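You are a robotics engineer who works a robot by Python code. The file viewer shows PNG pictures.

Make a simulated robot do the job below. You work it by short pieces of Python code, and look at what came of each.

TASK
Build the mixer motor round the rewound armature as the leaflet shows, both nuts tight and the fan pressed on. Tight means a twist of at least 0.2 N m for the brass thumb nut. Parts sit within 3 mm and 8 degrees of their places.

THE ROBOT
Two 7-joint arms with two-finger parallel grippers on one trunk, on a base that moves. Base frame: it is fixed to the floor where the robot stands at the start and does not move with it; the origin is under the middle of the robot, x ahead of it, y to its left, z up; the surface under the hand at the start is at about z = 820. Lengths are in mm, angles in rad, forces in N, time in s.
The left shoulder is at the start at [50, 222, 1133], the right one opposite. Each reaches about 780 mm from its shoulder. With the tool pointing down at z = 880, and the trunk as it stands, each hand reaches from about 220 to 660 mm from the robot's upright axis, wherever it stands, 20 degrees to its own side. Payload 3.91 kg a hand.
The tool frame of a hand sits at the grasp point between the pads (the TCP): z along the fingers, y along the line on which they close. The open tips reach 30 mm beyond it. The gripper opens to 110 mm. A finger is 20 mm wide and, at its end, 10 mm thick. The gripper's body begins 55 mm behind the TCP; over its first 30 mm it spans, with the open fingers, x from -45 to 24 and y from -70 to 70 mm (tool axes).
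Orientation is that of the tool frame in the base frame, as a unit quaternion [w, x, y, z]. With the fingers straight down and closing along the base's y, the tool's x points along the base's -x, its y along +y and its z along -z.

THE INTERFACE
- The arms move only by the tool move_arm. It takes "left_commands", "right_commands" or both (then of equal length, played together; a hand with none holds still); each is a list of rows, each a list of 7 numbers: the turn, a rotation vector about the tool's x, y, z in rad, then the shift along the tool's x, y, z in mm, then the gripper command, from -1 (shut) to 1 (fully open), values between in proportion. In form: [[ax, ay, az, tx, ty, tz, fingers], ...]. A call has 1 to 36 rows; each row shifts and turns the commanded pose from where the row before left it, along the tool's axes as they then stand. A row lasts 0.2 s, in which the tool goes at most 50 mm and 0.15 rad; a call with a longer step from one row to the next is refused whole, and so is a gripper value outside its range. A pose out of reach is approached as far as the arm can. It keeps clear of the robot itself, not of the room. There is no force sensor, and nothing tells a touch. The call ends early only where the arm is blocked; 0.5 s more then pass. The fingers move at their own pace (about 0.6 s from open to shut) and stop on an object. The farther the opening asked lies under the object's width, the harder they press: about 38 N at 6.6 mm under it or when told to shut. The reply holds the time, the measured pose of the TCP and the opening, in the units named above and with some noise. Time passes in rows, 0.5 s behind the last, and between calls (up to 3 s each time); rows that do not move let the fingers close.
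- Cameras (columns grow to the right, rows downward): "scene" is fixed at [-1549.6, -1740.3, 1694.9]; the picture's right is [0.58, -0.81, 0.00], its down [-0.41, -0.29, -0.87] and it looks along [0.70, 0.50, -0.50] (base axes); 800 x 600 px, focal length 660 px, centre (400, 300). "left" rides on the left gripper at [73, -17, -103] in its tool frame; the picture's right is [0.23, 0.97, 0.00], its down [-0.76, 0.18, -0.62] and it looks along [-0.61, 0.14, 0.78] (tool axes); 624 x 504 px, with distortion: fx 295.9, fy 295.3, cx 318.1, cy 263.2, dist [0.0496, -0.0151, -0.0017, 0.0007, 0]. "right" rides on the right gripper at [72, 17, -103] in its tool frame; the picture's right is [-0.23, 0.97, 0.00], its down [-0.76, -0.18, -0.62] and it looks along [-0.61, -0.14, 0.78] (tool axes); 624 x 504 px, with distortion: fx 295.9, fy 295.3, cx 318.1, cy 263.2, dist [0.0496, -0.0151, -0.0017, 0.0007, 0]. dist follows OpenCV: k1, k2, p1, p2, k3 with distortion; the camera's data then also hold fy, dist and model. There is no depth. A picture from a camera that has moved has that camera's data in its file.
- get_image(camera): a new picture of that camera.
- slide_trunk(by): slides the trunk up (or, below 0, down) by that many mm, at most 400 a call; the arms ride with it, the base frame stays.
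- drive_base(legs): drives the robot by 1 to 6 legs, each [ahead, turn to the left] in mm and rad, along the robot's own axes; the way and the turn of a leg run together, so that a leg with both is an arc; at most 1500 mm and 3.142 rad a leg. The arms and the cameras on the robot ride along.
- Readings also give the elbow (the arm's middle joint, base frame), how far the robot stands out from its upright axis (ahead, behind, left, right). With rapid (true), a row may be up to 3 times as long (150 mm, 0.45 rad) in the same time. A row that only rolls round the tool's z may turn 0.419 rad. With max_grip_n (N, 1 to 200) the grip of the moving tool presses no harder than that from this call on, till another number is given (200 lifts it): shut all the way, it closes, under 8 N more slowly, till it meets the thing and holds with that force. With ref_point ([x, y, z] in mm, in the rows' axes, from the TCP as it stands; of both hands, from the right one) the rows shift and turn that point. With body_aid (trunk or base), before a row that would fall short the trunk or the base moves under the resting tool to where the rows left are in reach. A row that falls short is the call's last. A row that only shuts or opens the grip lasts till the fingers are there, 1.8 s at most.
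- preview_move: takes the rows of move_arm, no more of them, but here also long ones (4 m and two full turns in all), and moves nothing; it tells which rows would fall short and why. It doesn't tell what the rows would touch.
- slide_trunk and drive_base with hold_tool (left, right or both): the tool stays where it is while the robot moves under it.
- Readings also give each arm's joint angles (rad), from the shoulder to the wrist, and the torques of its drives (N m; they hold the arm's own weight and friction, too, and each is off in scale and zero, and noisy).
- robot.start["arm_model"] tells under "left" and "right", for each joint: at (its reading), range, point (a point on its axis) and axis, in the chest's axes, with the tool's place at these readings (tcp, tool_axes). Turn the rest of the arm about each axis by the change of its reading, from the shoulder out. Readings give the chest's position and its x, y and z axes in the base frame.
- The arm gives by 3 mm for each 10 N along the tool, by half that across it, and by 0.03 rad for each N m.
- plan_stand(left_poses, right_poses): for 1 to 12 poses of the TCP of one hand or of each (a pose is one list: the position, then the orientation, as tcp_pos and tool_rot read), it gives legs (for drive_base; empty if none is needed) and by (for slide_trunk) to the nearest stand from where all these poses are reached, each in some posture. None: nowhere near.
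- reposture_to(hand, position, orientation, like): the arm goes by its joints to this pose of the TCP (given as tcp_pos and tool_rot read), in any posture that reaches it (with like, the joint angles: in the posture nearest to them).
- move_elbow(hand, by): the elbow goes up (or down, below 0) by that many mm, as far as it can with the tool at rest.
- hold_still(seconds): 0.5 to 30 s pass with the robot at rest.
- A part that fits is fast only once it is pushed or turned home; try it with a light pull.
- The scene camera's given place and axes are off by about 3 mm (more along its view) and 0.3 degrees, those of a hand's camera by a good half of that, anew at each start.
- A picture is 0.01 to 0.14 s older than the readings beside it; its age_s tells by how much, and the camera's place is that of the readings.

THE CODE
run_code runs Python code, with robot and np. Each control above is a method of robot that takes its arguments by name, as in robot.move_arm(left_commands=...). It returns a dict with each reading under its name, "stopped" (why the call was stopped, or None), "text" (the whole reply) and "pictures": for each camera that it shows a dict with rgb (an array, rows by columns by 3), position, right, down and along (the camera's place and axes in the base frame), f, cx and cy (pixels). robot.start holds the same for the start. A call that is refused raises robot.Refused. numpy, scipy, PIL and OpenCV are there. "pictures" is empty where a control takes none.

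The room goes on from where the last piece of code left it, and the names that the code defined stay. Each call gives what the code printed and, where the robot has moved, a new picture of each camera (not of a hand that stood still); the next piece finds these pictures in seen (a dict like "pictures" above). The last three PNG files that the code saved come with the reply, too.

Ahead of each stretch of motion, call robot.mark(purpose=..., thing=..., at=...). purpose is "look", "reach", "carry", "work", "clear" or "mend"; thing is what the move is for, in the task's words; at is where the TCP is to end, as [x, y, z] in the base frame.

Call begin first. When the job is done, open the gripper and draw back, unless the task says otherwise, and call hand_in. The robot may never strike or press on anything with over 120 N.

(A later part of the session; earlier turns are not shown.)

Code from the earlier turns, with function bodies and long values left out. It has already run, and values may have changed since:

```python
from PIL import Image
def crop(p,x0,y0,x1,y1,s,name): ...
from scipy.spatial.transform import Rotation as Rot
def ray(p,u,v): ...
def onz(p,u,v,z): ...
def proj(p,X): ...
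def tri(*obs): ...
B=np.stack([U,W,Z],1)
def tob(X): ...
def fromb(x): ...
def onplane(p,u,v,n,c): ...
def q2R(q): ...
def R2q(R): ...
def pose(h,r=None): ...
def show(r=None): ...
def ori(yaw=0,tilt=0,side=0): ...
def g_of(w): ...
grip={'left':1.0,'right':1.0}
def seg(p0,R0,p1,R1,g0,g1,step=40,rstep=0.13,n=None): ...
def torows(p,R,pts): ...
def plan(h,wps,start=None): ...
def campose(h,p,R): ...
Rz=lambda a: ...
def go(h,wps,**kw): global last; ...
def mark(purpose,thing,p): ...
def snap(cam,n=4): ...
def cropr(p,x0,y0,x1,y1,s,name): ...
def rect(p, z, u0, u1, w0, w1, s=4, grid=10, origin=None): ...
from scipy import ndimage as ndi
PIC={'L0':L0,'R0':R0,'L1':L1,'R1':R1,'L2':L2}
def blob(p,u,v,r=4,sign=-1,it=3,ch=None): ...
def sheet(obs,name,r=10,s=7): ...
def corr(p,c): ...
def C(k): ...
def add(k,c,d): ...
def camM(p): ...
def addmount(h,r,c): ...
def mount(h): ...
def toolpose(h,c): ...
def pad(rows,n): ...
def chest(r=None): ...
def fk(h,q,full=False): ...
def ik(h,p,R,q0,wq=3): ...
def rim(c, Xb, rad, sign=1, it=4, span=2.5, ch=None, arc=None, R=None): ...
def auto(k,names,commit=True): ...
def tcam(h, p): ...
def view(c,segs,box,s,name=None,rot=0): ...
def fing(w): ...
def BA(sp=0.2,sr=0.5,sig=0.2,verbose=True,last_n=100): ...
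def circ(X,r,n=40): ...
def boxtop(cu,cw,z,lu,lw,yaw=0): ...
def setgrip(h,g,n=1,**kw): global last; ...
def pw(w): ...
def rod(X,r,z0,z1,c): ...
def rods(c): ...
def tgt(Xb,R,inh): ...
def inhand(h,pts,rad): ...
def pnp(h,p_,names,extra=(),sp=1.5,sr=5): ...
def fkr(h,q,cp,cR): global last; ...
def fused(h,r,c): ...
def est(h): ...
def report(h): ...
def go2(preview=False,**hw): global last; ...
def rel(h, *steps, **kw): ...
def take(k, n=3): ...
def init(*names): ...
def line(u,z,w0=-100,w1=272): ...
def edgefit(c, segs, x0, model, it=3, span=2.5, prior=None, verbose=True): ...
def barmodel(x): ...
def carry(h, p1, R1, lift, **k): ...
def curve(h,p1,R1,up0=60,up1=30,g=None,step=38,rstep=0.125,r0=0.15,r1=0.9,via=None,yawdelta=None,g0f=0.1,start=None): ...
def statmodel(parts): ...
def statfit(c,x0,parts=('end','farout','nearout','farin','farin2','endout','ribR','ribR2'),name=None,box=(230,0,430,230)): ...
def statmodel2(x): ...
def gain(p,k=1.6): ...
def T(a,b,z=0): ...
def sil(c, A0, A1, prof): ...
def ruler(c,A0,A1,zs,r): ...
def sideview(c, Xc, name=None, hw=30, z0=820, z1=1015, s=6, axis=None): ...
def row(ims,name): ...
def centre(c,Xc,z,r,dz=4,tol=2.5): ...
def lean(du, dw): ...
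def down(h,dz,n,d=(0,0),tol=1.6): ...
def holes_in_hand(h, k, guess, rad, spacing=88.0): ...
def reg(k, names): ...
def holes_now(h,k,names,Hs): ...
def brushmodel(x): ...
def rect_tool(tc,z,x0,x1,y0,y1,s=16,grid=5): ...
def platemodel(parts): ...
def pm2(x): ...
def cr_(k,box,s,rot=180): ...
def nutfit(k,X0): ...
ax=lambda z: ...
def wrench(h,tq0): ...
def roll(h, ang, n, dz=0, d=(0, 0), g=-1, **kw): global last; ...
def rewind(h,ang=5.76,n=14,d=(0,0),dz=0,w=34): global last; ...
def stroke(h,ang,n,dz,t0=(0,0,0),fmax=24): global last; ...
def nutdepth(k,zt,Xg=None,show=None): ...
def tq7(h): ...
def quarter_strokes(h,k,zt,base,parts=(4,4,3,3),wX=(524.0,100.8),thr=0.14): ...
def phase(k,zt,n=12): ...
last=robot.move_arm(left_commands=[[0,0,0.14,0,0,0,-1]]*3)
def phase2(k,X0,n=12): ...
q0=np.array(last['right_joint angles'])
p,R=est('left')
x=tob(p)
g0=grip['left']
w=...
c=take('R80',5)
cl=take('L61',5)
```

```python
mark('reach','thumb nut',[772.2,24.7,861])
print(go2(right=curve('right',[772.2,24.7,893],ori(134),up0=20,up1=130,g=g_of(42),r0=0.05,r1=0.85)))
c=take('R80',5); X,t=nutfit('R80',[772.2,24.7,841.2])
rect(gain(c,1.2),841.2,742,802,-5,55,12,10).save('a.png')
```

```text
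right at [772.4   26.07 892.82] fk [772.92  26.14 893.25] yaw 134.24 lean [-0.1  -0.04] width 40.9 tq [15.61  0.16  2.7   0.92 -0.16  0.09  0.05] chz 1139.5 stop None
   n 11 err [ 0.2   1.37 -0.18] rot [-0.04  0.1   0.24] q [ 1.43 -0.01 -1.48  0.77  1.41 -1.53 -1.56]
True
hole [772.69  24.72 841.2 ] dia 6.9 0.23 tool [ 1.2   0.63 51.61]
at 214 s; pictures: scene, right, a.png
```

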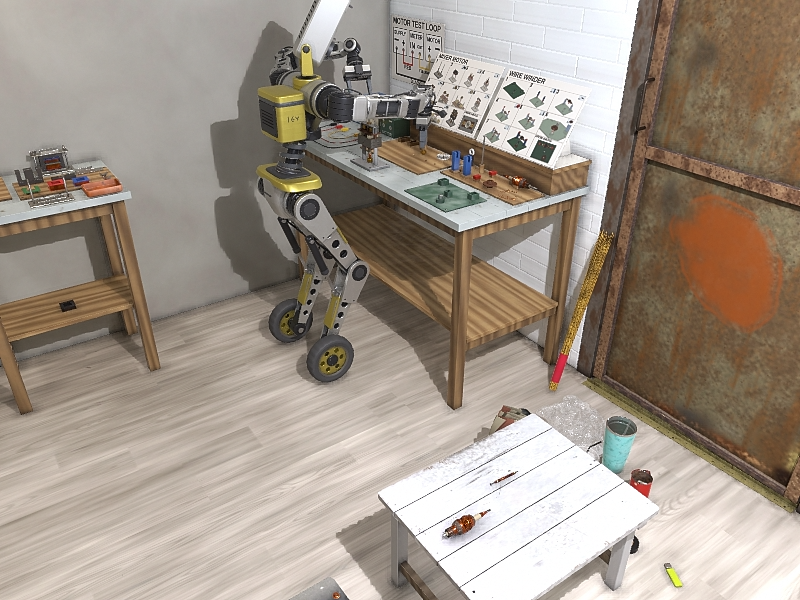

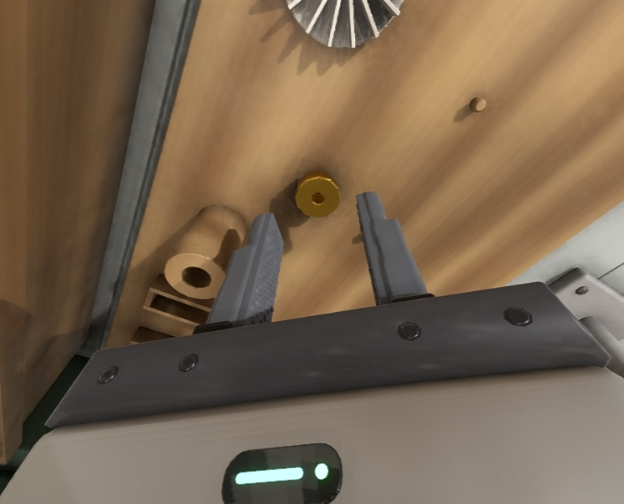

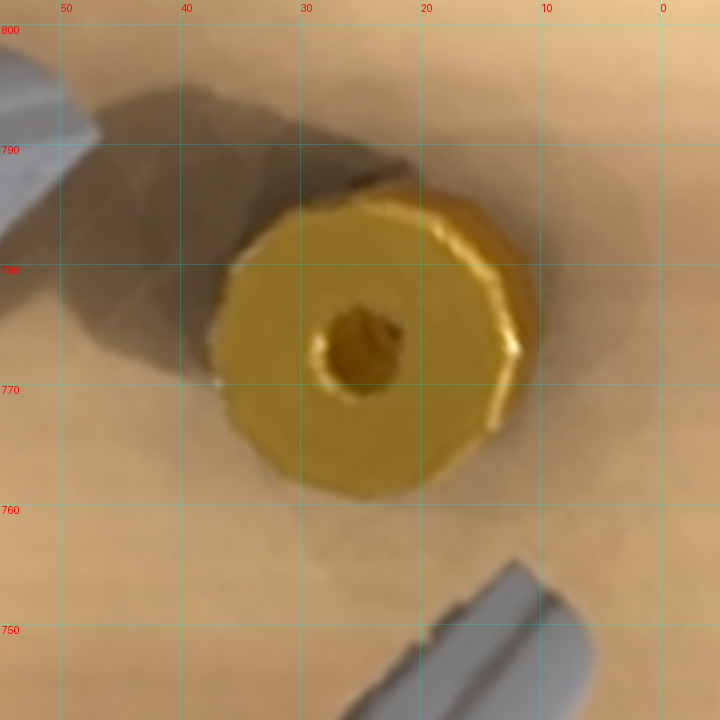

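```python
go2(right=[dict(p=[772.6,24.9,872],R=ori(134),n=2),dict(p=[772.6,24.9,860.8],R=ori(134),n=2)])
c=take('R81',5); X,t=nutfit('R81',[772.6,24.7,841.2]); print(rim(c,X,12.3)[1:])
rect(gain(c,1.2),841.2,742,802,-5,55,12,10).save('a.png')
```

```text
right at [771.83  23.98 861.04] fk [771.71  24.07 861.75] yaw 134.30 lean [-0.16  0.01] width 40.9 tq [15.54 -1.01  2.64  0.79 -0.17  0.08  0.05] chz 1135.0 stop None
   n 4 err [-0.77 -0.92  0.24] rot [0.02 0.16 0.3 ] q [ 1.38 -0.02 -1.49  0.74  1.38 -1.49 -1.58]
hole [772.15  25.32 841.2 ] dia 7.07 0.21 tool [-0.69 -1.2  19.84]
(array([772.09,  26.34, 841.2 ]), np.float64(12.630468580414394), np.float64(0.5880168569066978))
at 215 s; pictures: scene, right, a.png
```

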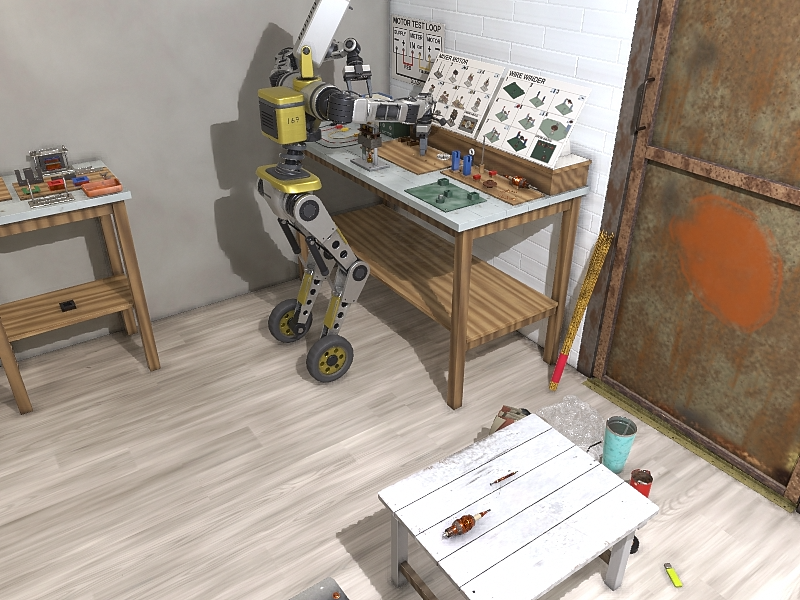

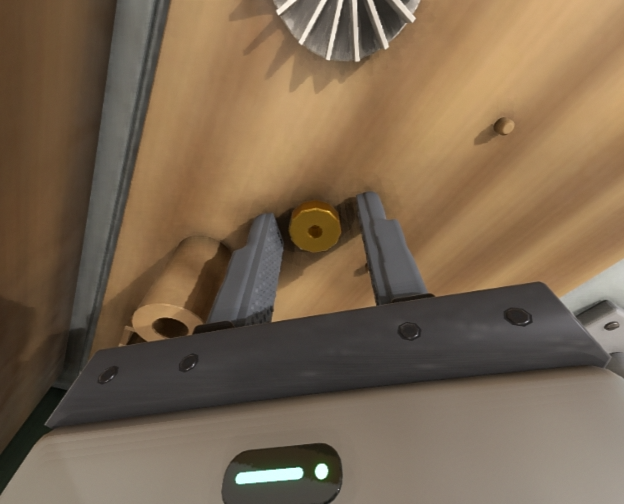

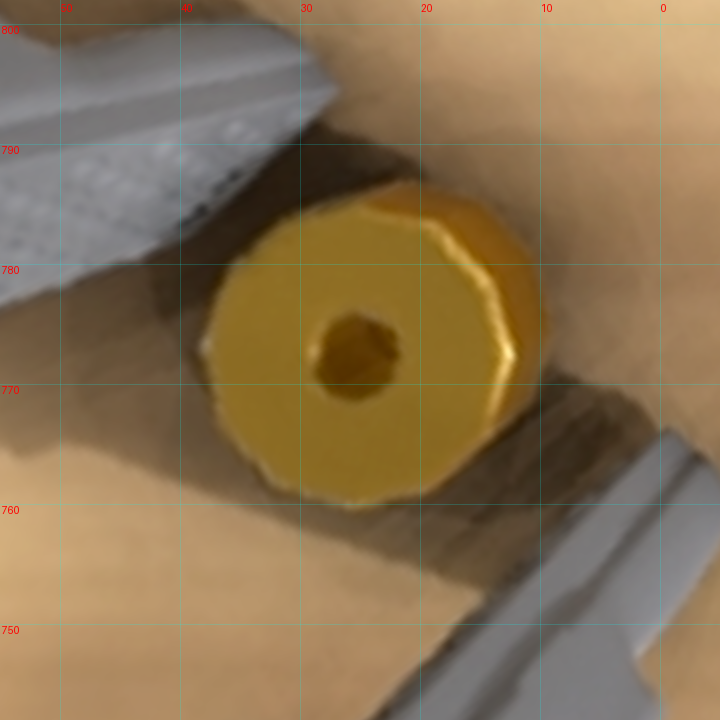

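```python
last=robot.move_arm(right_commands=[[0,0,0,-0.7,-1.0,0,g_of(31)],[0,0,0,0,0,0,-1]]); grip['right']=-1; report('right')
c=take('R82',5); X,nutTB=nutfit('R82',[772.2,25.0,841.2])
mark('carry','thumb nut',[523.3,12.8,1026])
R1=ori(248); P=tgt([523.3,12.8,1030.5],R1,nutTB); print(P)
ok=go2(right=carry('right',P,R1,18,up0=250,up1=40,yawdelta=114,r0=0.08,r1=0.97,rstep=0.14))
c=take('R83',6)
Image.fromarray(gain(c,1.2)['rgb']).resize((1248,1008),Image.BICUBIC).save('a.png')
print([l for l in last['text'].split('\n') if 'allow' in l])
```

```text
right at [772.34  24.73 861.07] fk [772.22  24.89 861.51] yaw 133.73 lean [-0.1  -0.06] width 24.6 tq [15.91 -0.28  2.73  1.05 -0.11  0.04  0.  ] chz 1135.0 stop None
hole [771.64  25.36 841.2 ] dia 7.34 0.12 tool [-0.94  0.03 19.87]
[ 523.63   13.68 1050.37]
right at [ 523.6    13.61 1050.35] fk [ 523.66   13.07 1050.16] yaw -111.99 lean [0.14 0.12] width 24.6 tq [10.56  1.02  4.13 -1.77 -0.17  0.08 -0.05] chz 1131.3 stop None
   n 20 err [-0.03 -0.07 -0.01] rot [ 0.12 -0.14  0.01] q [ 1.76  0.35 -1.37  2.01  1.85 -1.73 -2.63]
["right joints allow a turn about the tool's z of: [6.283, -0.349]"]
at 220 s; pictures: scene, right, a.png
```

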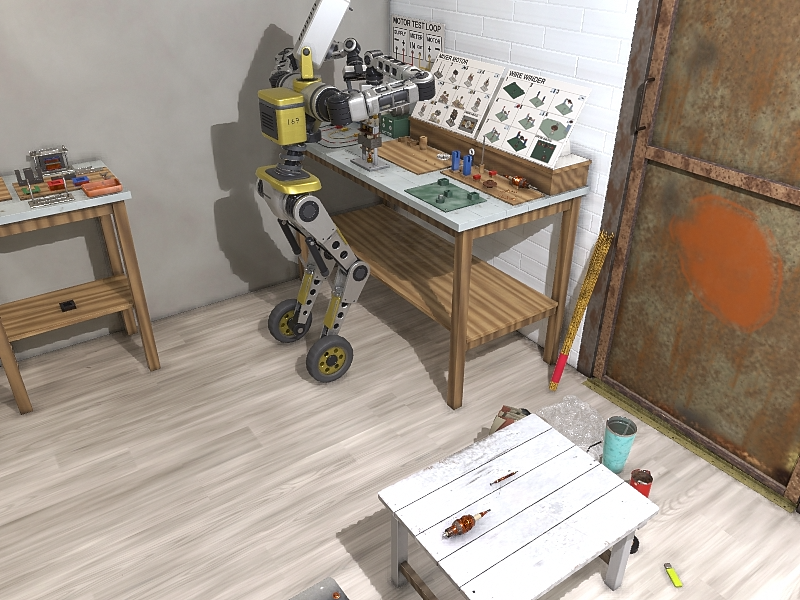

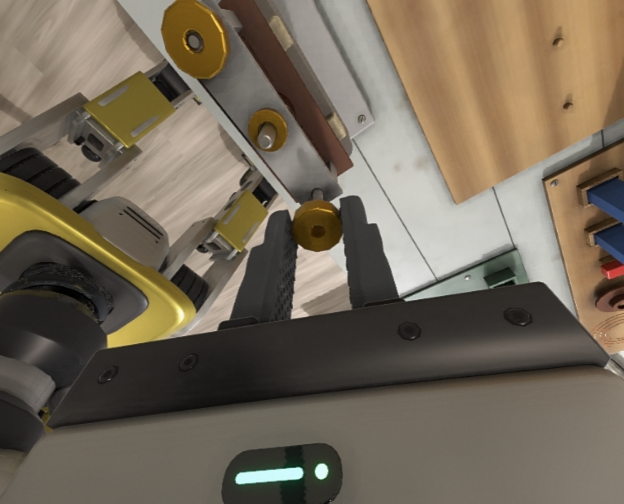

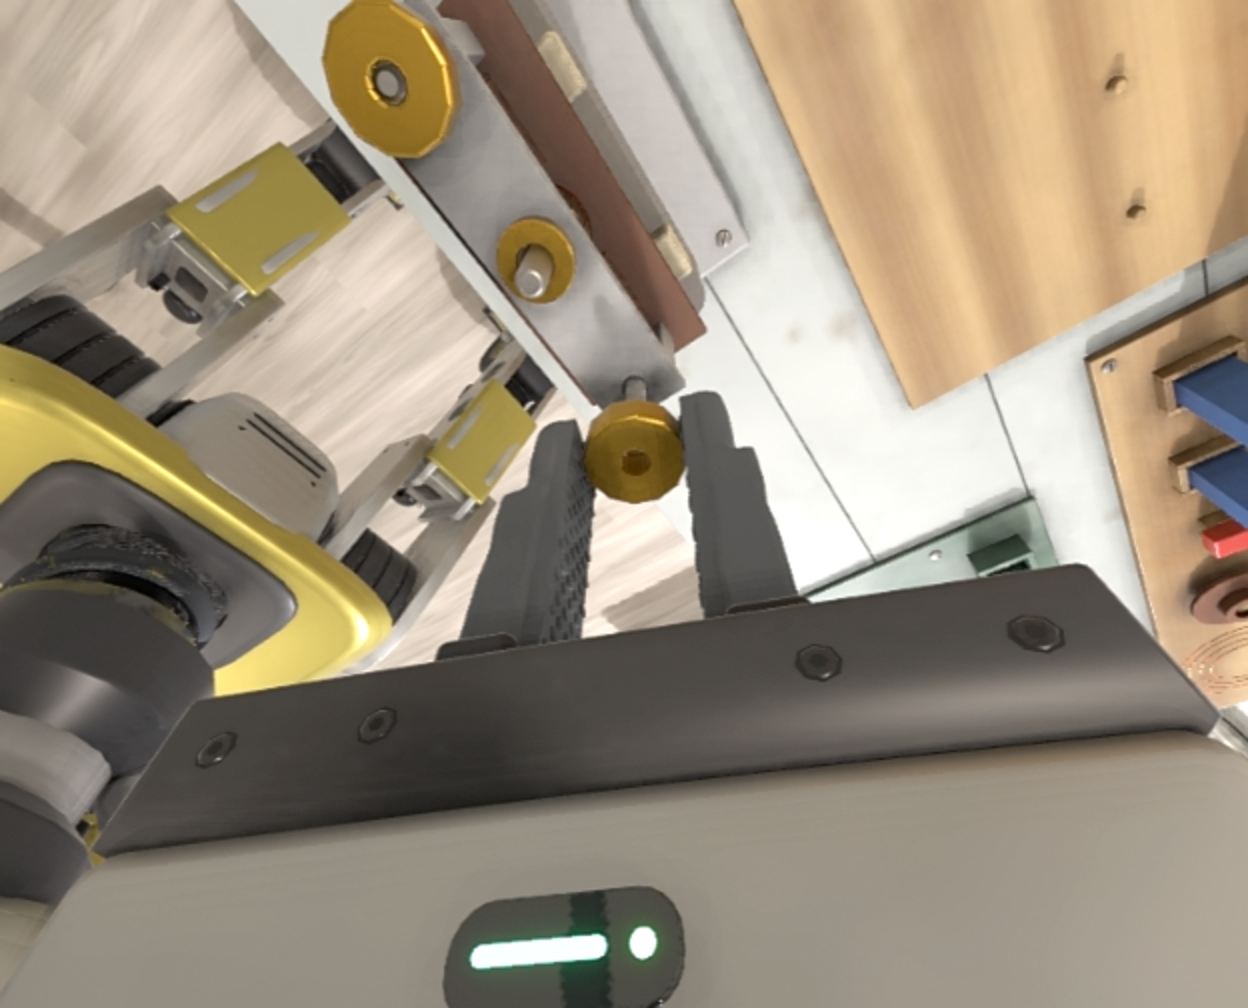

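```python
c=C('R83'); p,R=PIC['R83']['tool']; N=tob(p+R@nutTB); print('nut top',N)
print('bush',rim(c,[523.6,56.7,993.3],10)[1:]); print('rodL',rim(c,[523.6,100.7,1001.5],2.0)[1:])
print('rod',centre(c,N,992,3,dz=3,tol=1.5))
a=rect(gain(c,1.1),987.3,505,543,-6,74,16,2)
ax=lambda z:np.array([N[0],N[1],z])
b=view(gain(c,1.2),[circ(ax(z),3) for z in(987.3,994,1001)]+[(circ(ax(987.3),3.9),'red')],(298,178,338,218),20)
a.save('a.png'); b.save('b.png')
cl=take('L62',6); sideview(gain(cl,0.9),[523.25,12.75,1000],z0=975,z1=1045,s=10,hw=30).save('c.png')
```

```text
nut top [ 523.32   12.76 1030.48]
bush (array([522.79,  56.77, 993.3 ]), np.float64(9.55529488186524), np.float64(0.11978586564583485))
rodL (array([ 523.68,  100.59, 1001.5 ]), np.float64(3.371725063579219), np.float64(0.5058301872880147))
rod (np.float64(0.04999999999997673), np.float64(5.899999999999979), array([-0.82,  0.58,  0.  ]))
at 220 s; pictures: a.png, b.png, c.png
```

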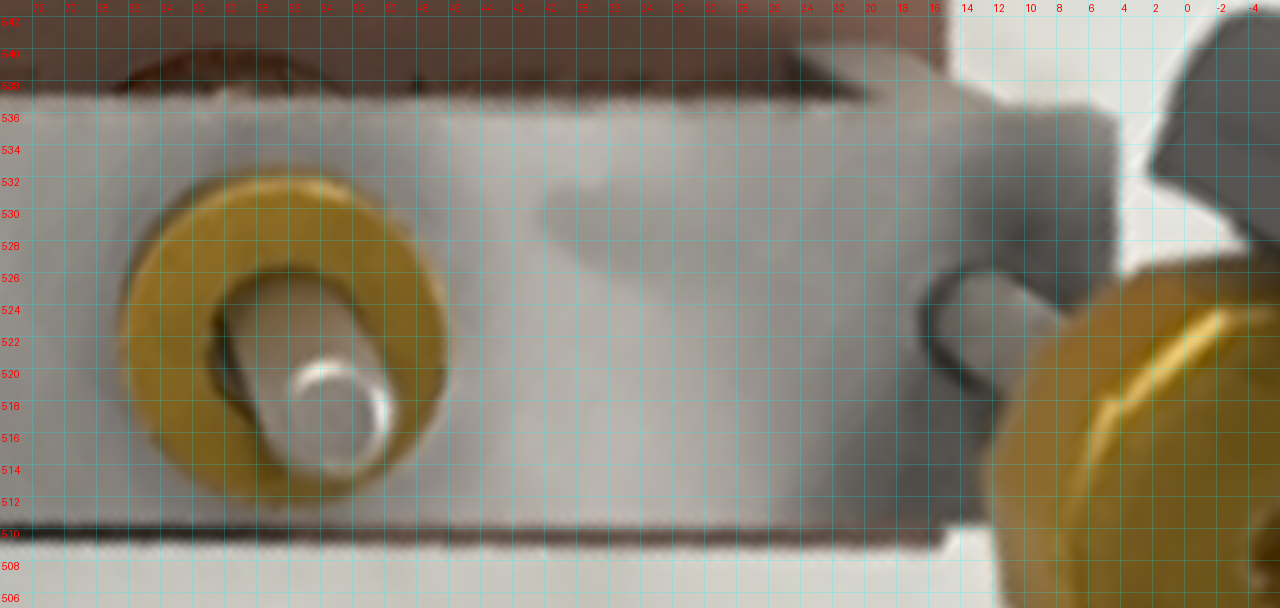

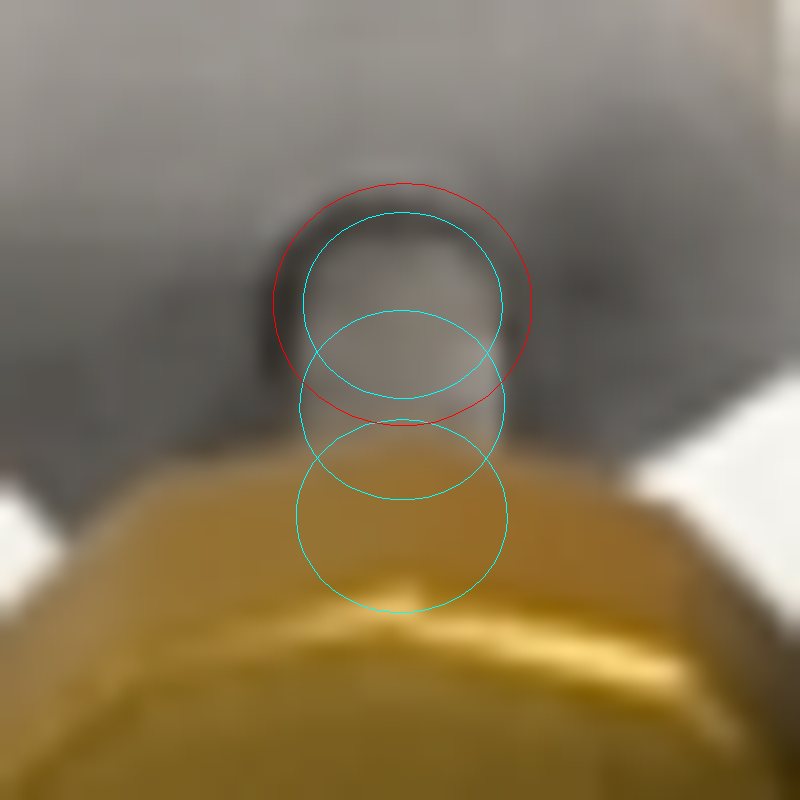

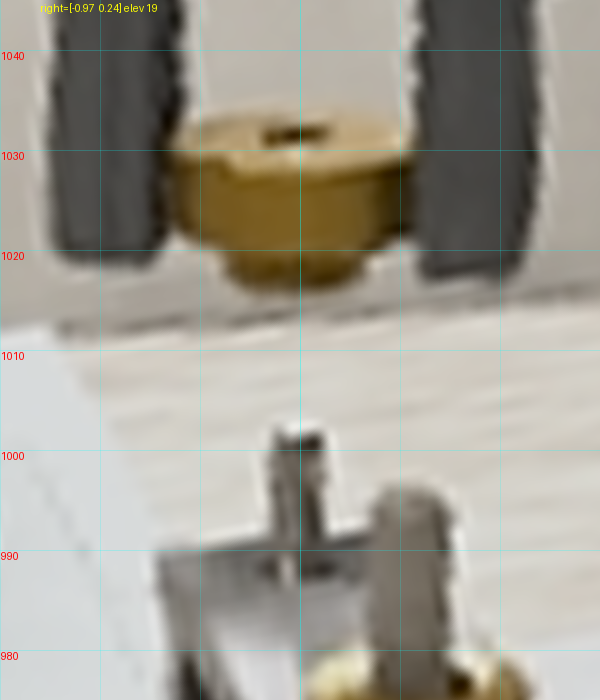

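```python
TQR=np.array(last['right_joint torques'])
z0=tob(est('right')[0])[2]
rel('right',((-0.3,-0.4,-12),3),((0,0,-7),3)); wrench('right',TQR)
if z0-tob(est('right')[0])[2]>17.5:
    down('right',5.4,3); wrench('right',TQR)
c=take('R84',4); p,R=c['tool']; print('nut top',tob(p+R@nutTB))
cl=take('L63',6); sideview(gain(cl,0.9),[523.25,12.75,1000],z0=975,z1=1025,s=14,hw=20).save('c.png')
row([view(gain(C(k),1.4),[],(278,187,358,262),8) for k in('R83','R84')],'a.png')
```

```text
right at [ 523.95   12.81 1032.14] fk [ 523.5    12.42 1032.24] yaw -112.00 lean [0.19 0.13] width 24.6 tq [10.49  0.07  4.1  -1.15 -0.2   0.15  0.04] chz 1131.7 stop None
   n 6 err [ 0.65 -0.38  0.79] rot [ 0.01 -0.06 -0.01] q [ 1.74  0.36 -1.42  2.04  1.81 -1.69 -2.63]
   hand exerts F [-2.1  1.3 -0.8] M [-0.2  -0.45 -0.08]
right at [ 523.62   12.89 1026.19] fk [ 523.3    12.59 1026.31] yaw -111.99 lean [0.18 0.07] width 24.6 tq [10.9   0.23  4.24 -1.44 -0.27  0.04  0.01] chz 1131.7 stop None
   n 3 err [-0.33  0.09 -0.55] rot [-0.06  0.01  0.01] q [ 1.73  0.36 -1.42  2.04  1.79 -1.68 -2.63]
   hand exerts F [-1.2  1.2  0.3] M [-0.27 -0.36 -0.06]
nut top [ 523.35   12.03 1006.33]
at 222 s; pictures: scene, right, c.png, a.png
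```

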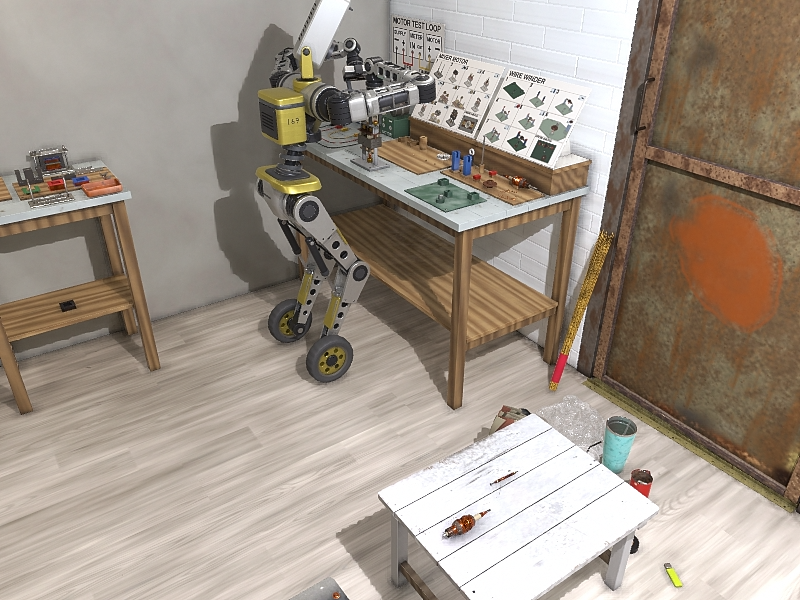

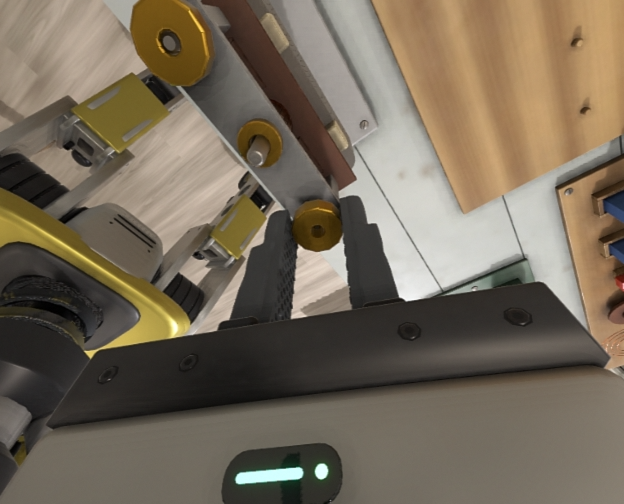

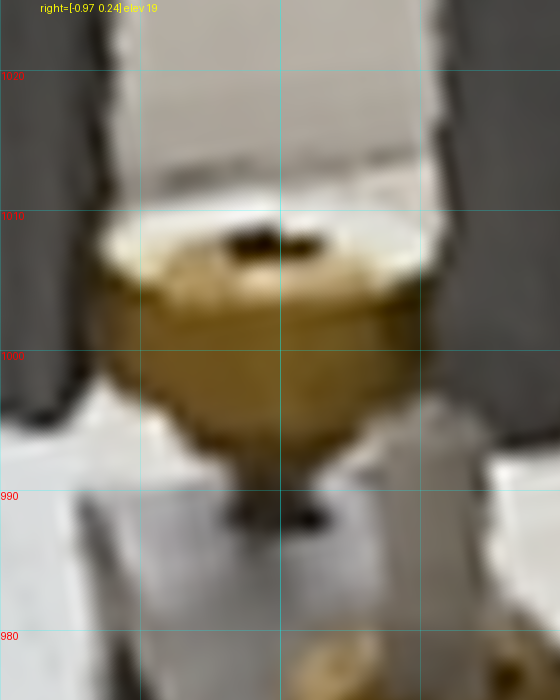

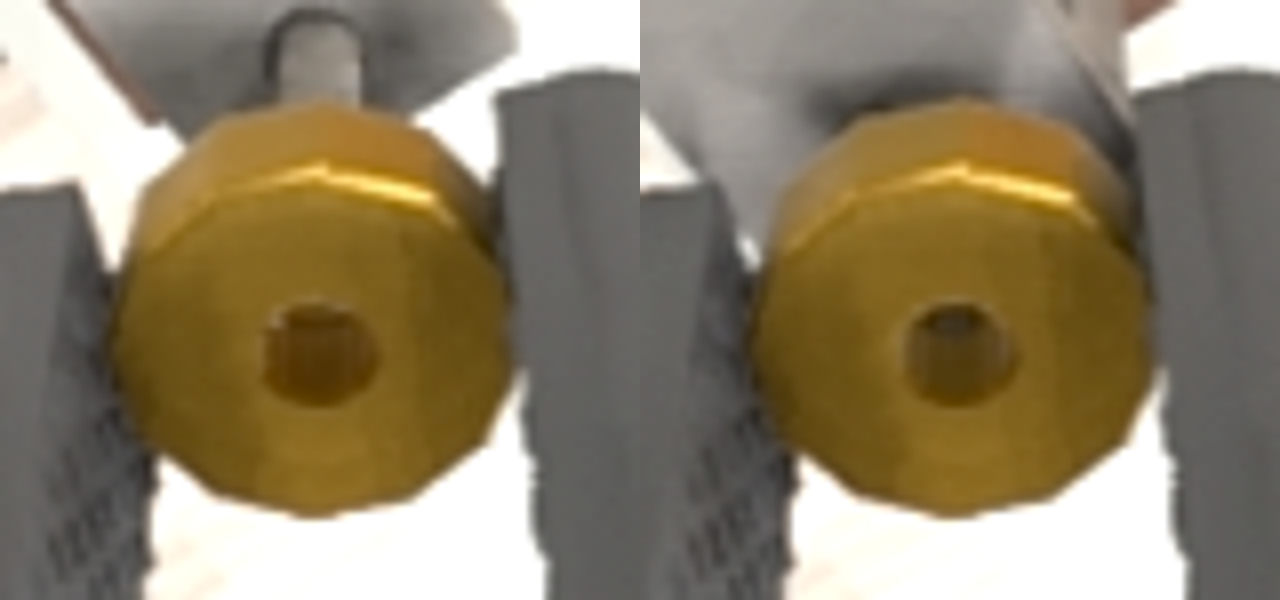

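```python
down('right',2.2,2); wrench('right',TQR)
c=take('R85',4); p,R=c['tool']; print('nut top',tob(p+R@nutTB))
cl=take('L64',6); row([sideview(gain(C(k),0.9),[523.25,12.75,1000],z0=975,z1=1025,s=14,hw=20) for k in('L63','L64')],'c.png')
row([view(gain(C(k),1.4),[],(278,187,358,262),8) for k in('R84','R85')],'a.png')
```

```text
right at [ 523.05   12.4  1024.5 ] fk [ 523.1    12.23 1024.76] yaw -112.00 lean [-0.02 -0.02] width 24.6 tq [ 9.81 -0.27  3.58 -1.89 -0.67  0.47  0.02] chz 1131.7 stop None
   n 2 err [-0.57 -0.49  0.5 ] rot [-0.09  0.19 -0.01] q [ 1.73  0.36 -1.43  2.04  1.79 -1.68 -2.63]
   hand exerts F [ 0.7  3.8 -3.7] M [-0.35 -0.27 -0.06]
nut top [ 522.71   11.5  1004.62]
at 223 s; pictures: scene, c.png, a.png
```

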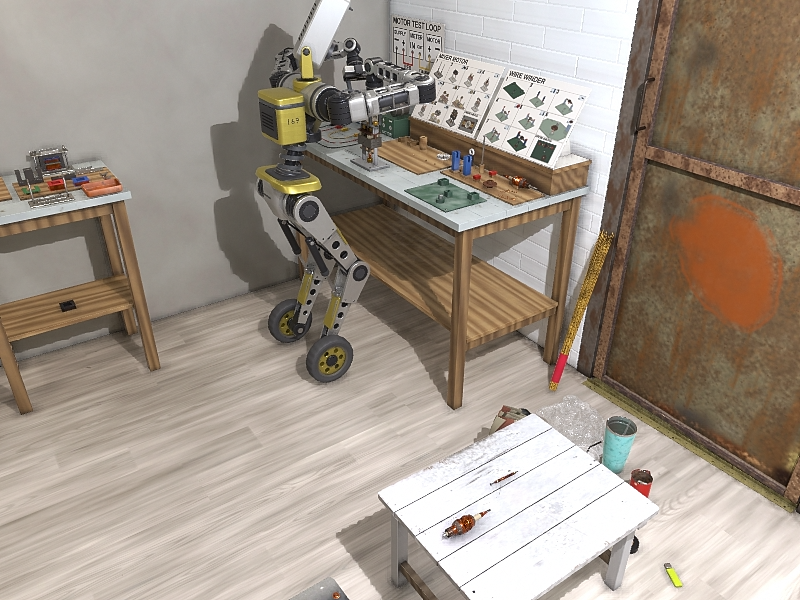

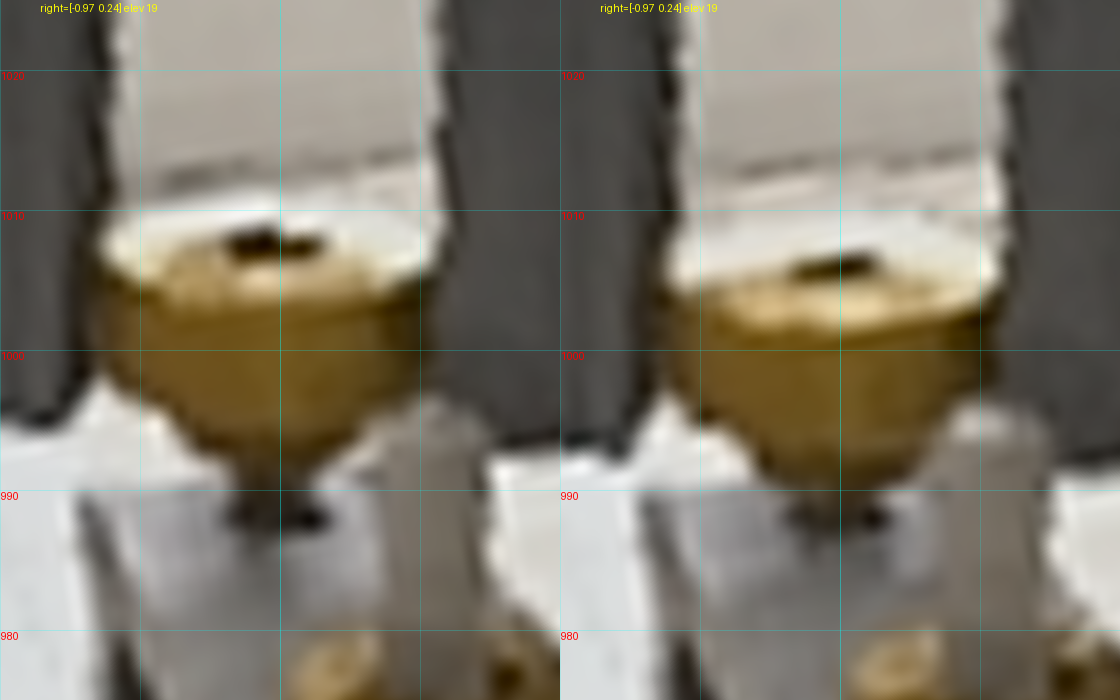

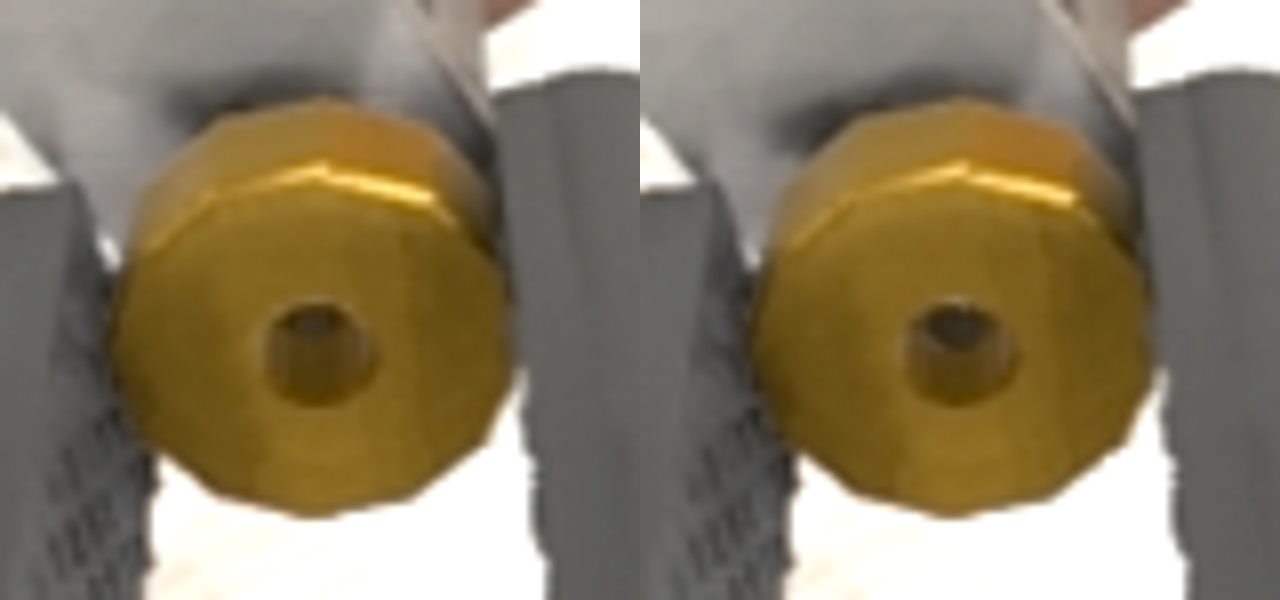

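```python
def roll2(h,ang,n,dz=0,c=(0,0),pre=(),**kw):
    global last
    c=np.array([c[0],c[1],0.]); t=c-Rot.from_rotvec([0,0,ang/n]).apply(c)
    rows=list(pre)+[[0,0,ang/n,float(t[0]),float(t[1]),dz/n,-1]]*n
    tx=robot.preview_move(**{h+'_commands':rows})['text']
    if 'every row' not in tx: print(tx); return False
    last=robot.move_arm(**{h+'_commands':rows},**kw); grip[h]=-1; report(h); print('   q',np.array(last[h+'_joint angles'])); return True
mark('work','thumb nut',[523.2,12.6,1020.5])
roll2('right',5.76,14,dz=0.4,c=(-0.7,0),max_grip_n=24)
print([l for l in last['text'].split('\n') if 'allow' in l])
c=take('R86',4)
cl=take('L65',6); row([sideview(gain(C(k),0.9),[523.25,12.75,1000],z0=975,z1=1025,s=14,hw=20) for k in('L64','L65')],'c.png')
row([view(gain(C(k),1.4),[],(278,187,358,262),8) for k in('R85','R86')],'a.png')
```

```text
right at [ 523.53   13.36 1023.33] fk [ 523.23   12.59 1023.31] yaw -81.91 lean [0.18 0.05] width 24.9 tq [ 9.83  1.57  3.   -3.25 -0.06 -0.04  0.05] chz 1132.5 stop None
   q [ 2.33  0.27 -2.01  2.05  2.18 -1.13  2.89]
["right joints allow a turn about the tool's z of: [0.524, -6.109]"]
at 226 s; pictures: scene, right, c.png, a.png
```

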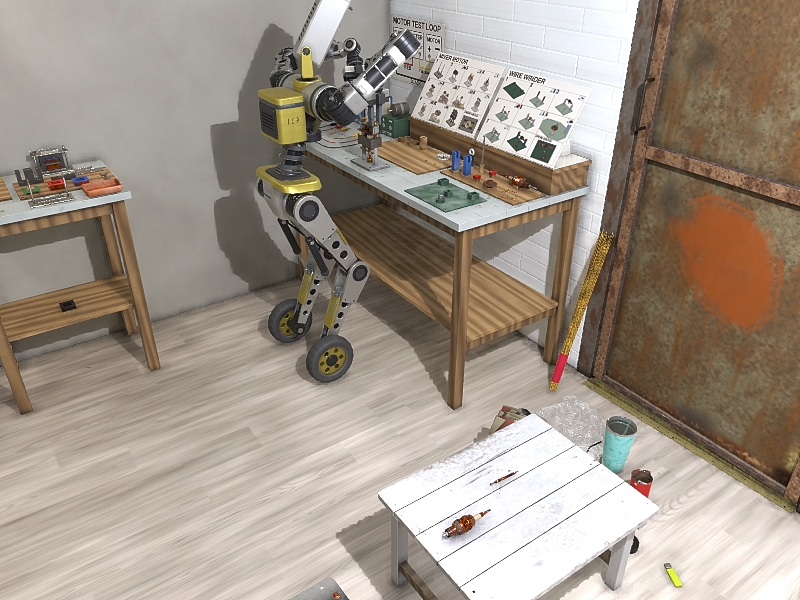

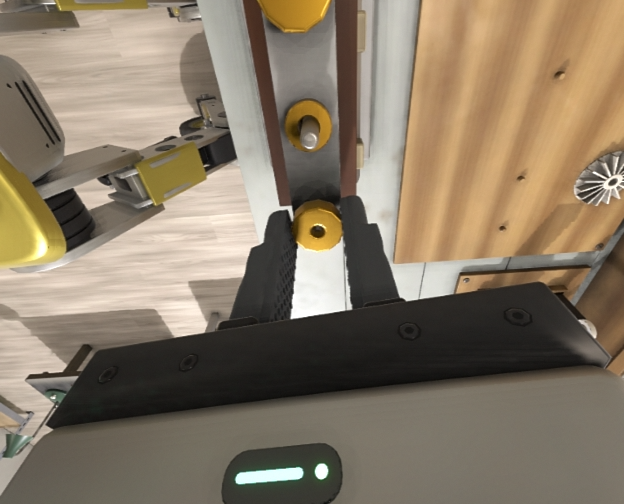

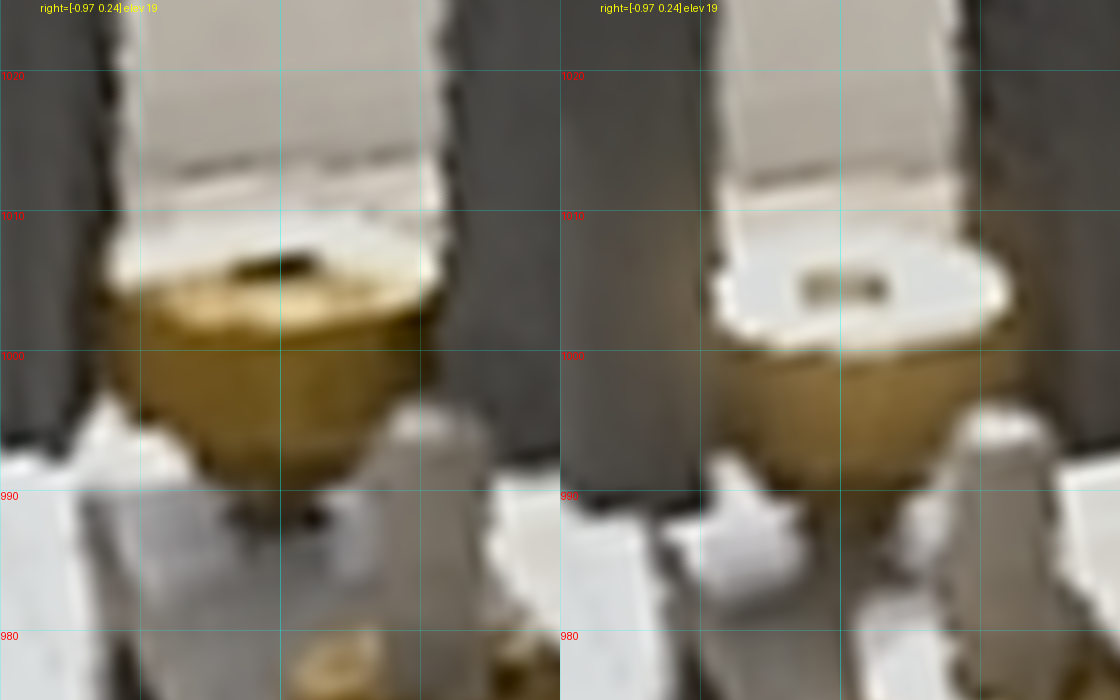

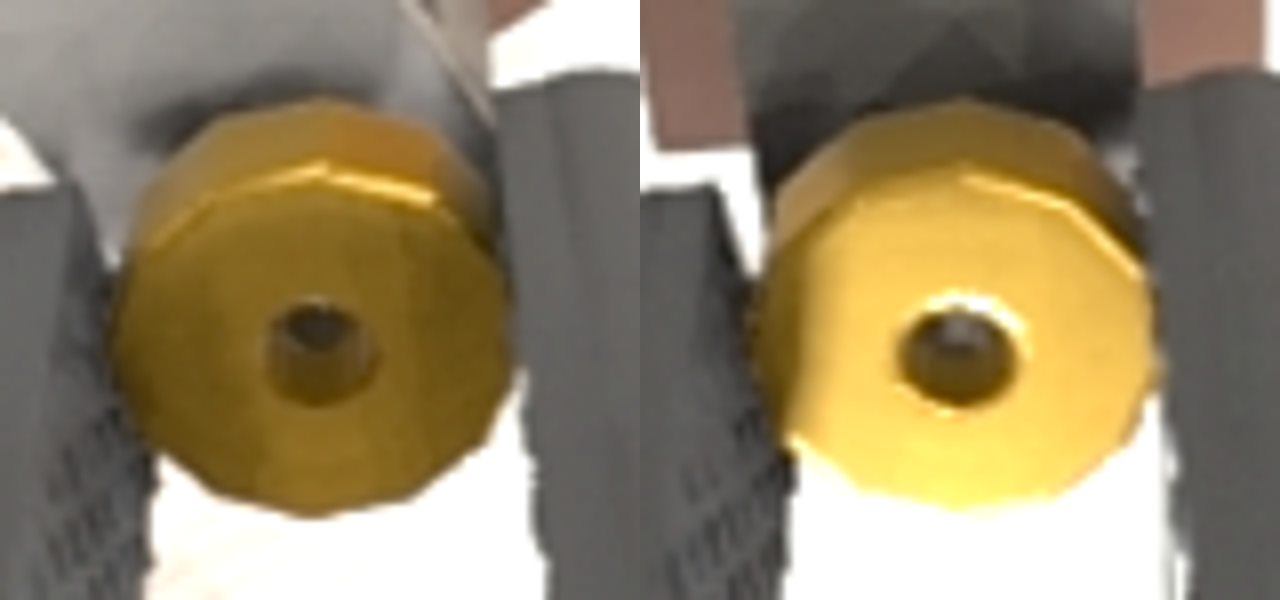

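```python
def regrip_rows(k,zt,wX):
    c=take(k,3); X,t=nutfit(k,[*wX,zt]); t0=np.clip(np.array([t[0],t[1],0]),-1.2,1.2)*0.7
    return [[0,0,0,float(t0[0]),float(t0[1]),0,g_of(28)],[0,0,0,0,0,0,-1]]
LOGR=[]
for i,(k,zt) in enumerate((('R87',1004.0),('R88',1003.1))):
    if not rewind('right',dz=-0.6 if i==0 else 0): break
    LOGR.append(('free',tq7('right')))
    if not roll2('right',5.76,14,dz=0.85,pre=regrip_rows(k,zt,(523.2,12.6))): break
    LOGR.append(('run',tq7('right')))
    if abs(tq7('right')-0.03)>0.15: break
c=take('R89',4)
cl=take('L66',6); row([sideview(gain(C(k),0.9),[523.25,12.75,1000],z0=975,z1=1025,s=14,hw=20) for k in('L65','L66')],'c.png')
row([view(gain(C(k),1.1),[],(278,187,358,262),8) for k in('R87','R88','R89')],'a.png'); print(LOGR)
```

```text
right at [ 523.43   13.02 1024.04] fk [ 522.99   12.56 1023.93] yaw -111.38 lean [ 0.04 -0.01] width 33.9 tq [10.59  0.    4.47 -1.44 -0.04  0.03 -0.03] chz 1132.2 stop None
   q [ 1.71  0.36 -1.41  2.04  1.78 -1.7  -2.63]
hole [ 523.32   12.59 1004.  ] dia 6.75 0.32 tool [-0.44  0.04 20.04]
right at [ 523.08   12.44 1022.48] fk [ 522.73   12.22 1022.4 ] yaw -81.77 lean [0.14 0.11] width 23.7 tq [ 9.41  1.64  3.11 -2.96 -0.2  -0.05  0.  ] chz 1132.9 stop None
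   q [ 2.3   0.28 -1.99  2.05  2.16 -1.14  2.91]
right at [ 522.99   12.   1022.77] fk [ 522.74   11.75 1023.  ] yaw -111.39 lean [0.05 0.07] width 34.1 tq [10.58  0.08  4.41 -1.33 -0.11  0.02 -0.02] chz 1134.2 stop None
   q [ 1.7   0.36 -1.42  2.05  1.77 -1.69 -2.63]
hole [ 523.17   11.73 1003.1 ] dia 6.9 0.19 tool [-0.21  0.26 19.67]
right at [ 523.56   12.25 1020.7 ] fk [ 523.18   12.31 1020.68] yaw -81.82 lean [0.19 0.04] width 23.1 tq [ 9.99  1.46  3.1  -2.87 -0.2   0.01  0.06] chz 1132.2 stop None
   q [ 2.29  0.29 -1.99  2.05  2.15 -1.15  2.91]
[('free', -0.03), ('run', 0.0), ('free', -0.02), ('run', 0.06)]
at 241 s; pictures: scene, c.png, a.png
```

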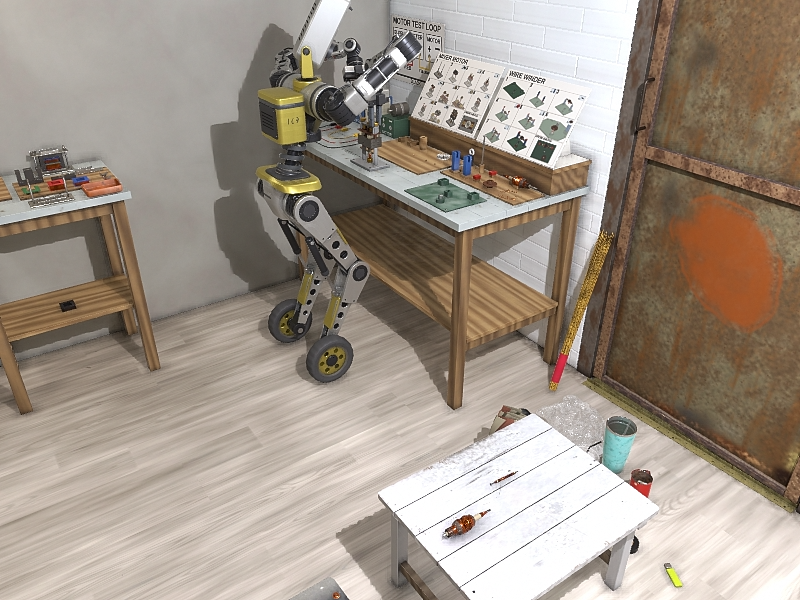

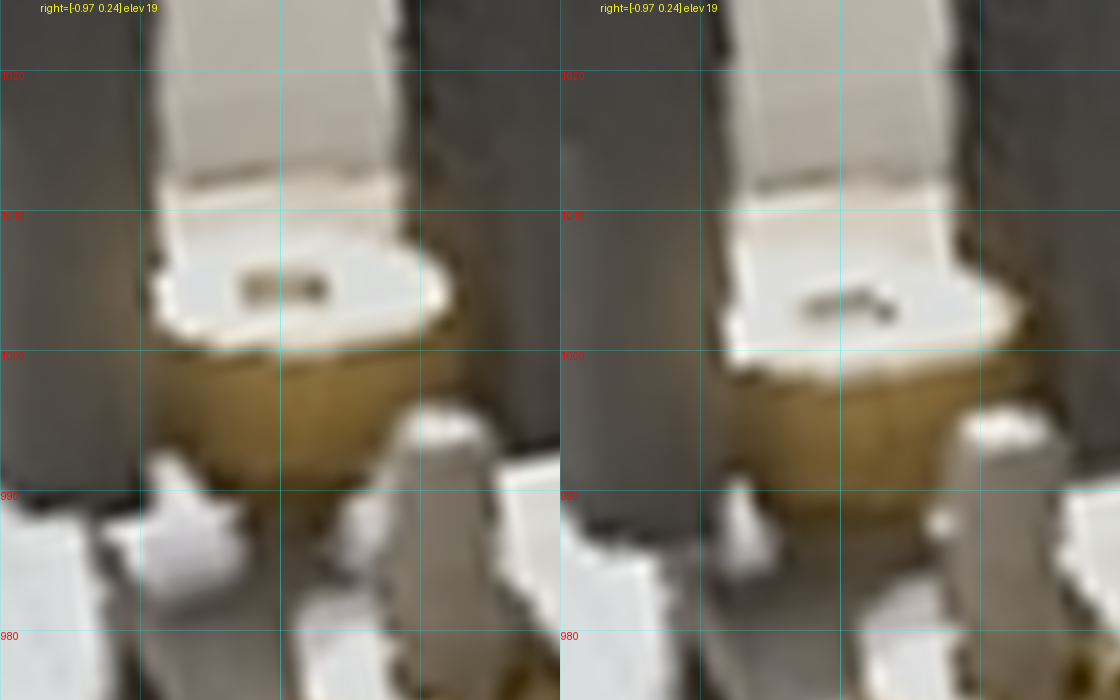

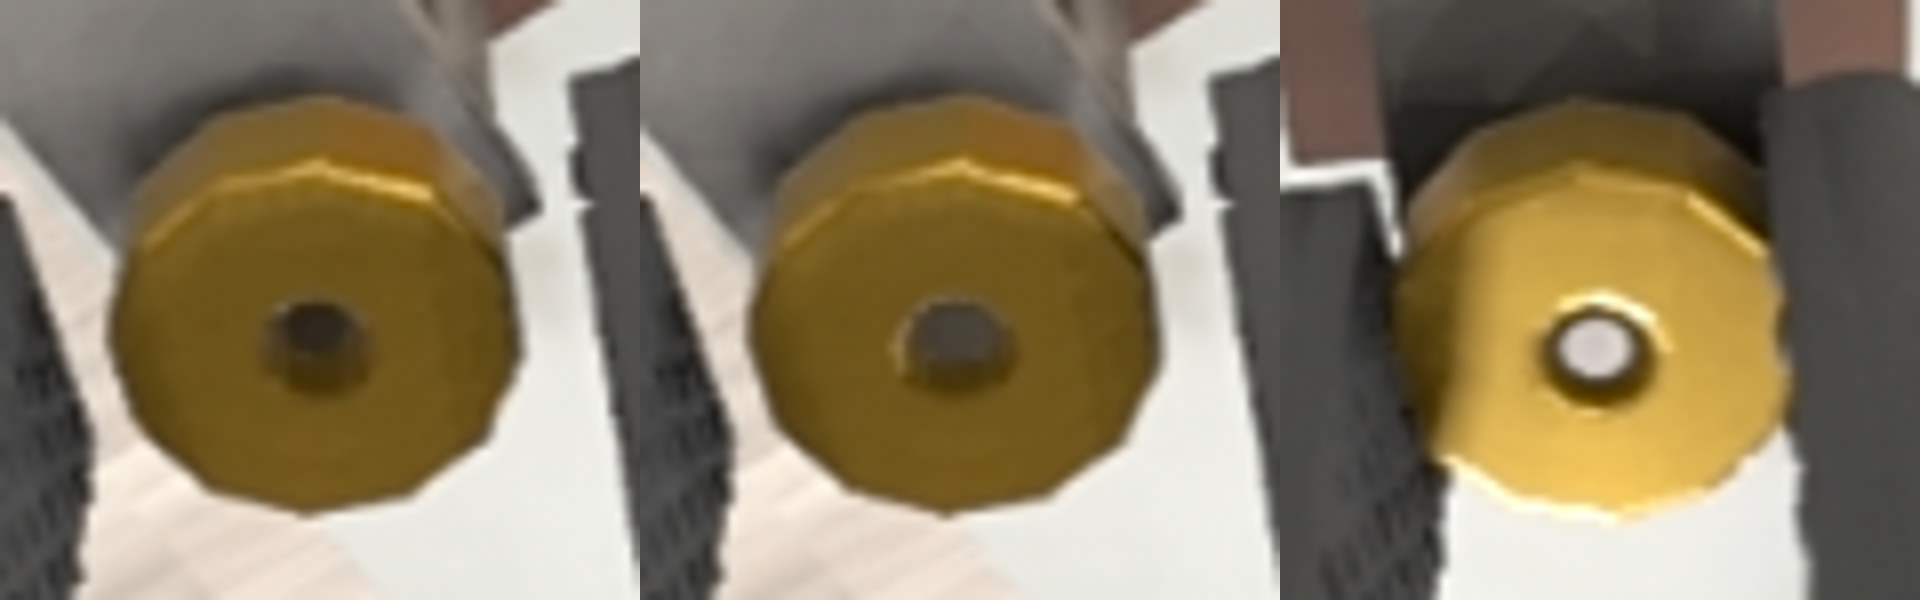

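```python
if rewind('right',dz=-0.5):
    LOGR.append(('free',tq7('right')))
    roll2('right',5.76,14,dz=0.85,pre=regrip_rows('R90',1002.2,(523.2,12.6)))
    LOGR.append(('run',tq7('right')))
c=take('R91',4)
row([view(gain(C(k),1.0),[],(278,187,358,262),8) for k in('R90','R91')],'a.png'); print(LOGR)
```

```text
right at [ 523.46   11.77 1020.39] fk [ 523.12   12.23 1020.67] yaw -111.51 lean [0.   0.04] width 34.0 tq [10.62 -0.11  4.52 -1.31 -0.19  0.13 -0.03] chz 1134.2 stop None
   q [ 1.69  0.36 -1.41  2.05  1.76 -1.7  -2.63]
hole [ 523.45   12.18 1002.2 ] dia 7.29 0.2 tool [ 0.38 -0.15 18.19]
right at [ 522.95   11.81 1020.12] fk [ 522.49   11.   1020.51] yaw -81.86 lean [-0.11  0.13] width 24.7 tq [ 9.16  0.84  2.38 -2.44 -0.08  0.23  0.04] chz 1134.1 stop None
   q [ 2.28  0.29 -1.98  2.05  2.14 -1.15  2.92]
[('free', -0.03), ('run', 0.0), ('free', -0.02), ('run', 0.06), ('free', -0.03), ('run', 0.04)]
at 249 s; pictures: scene, a.png
```

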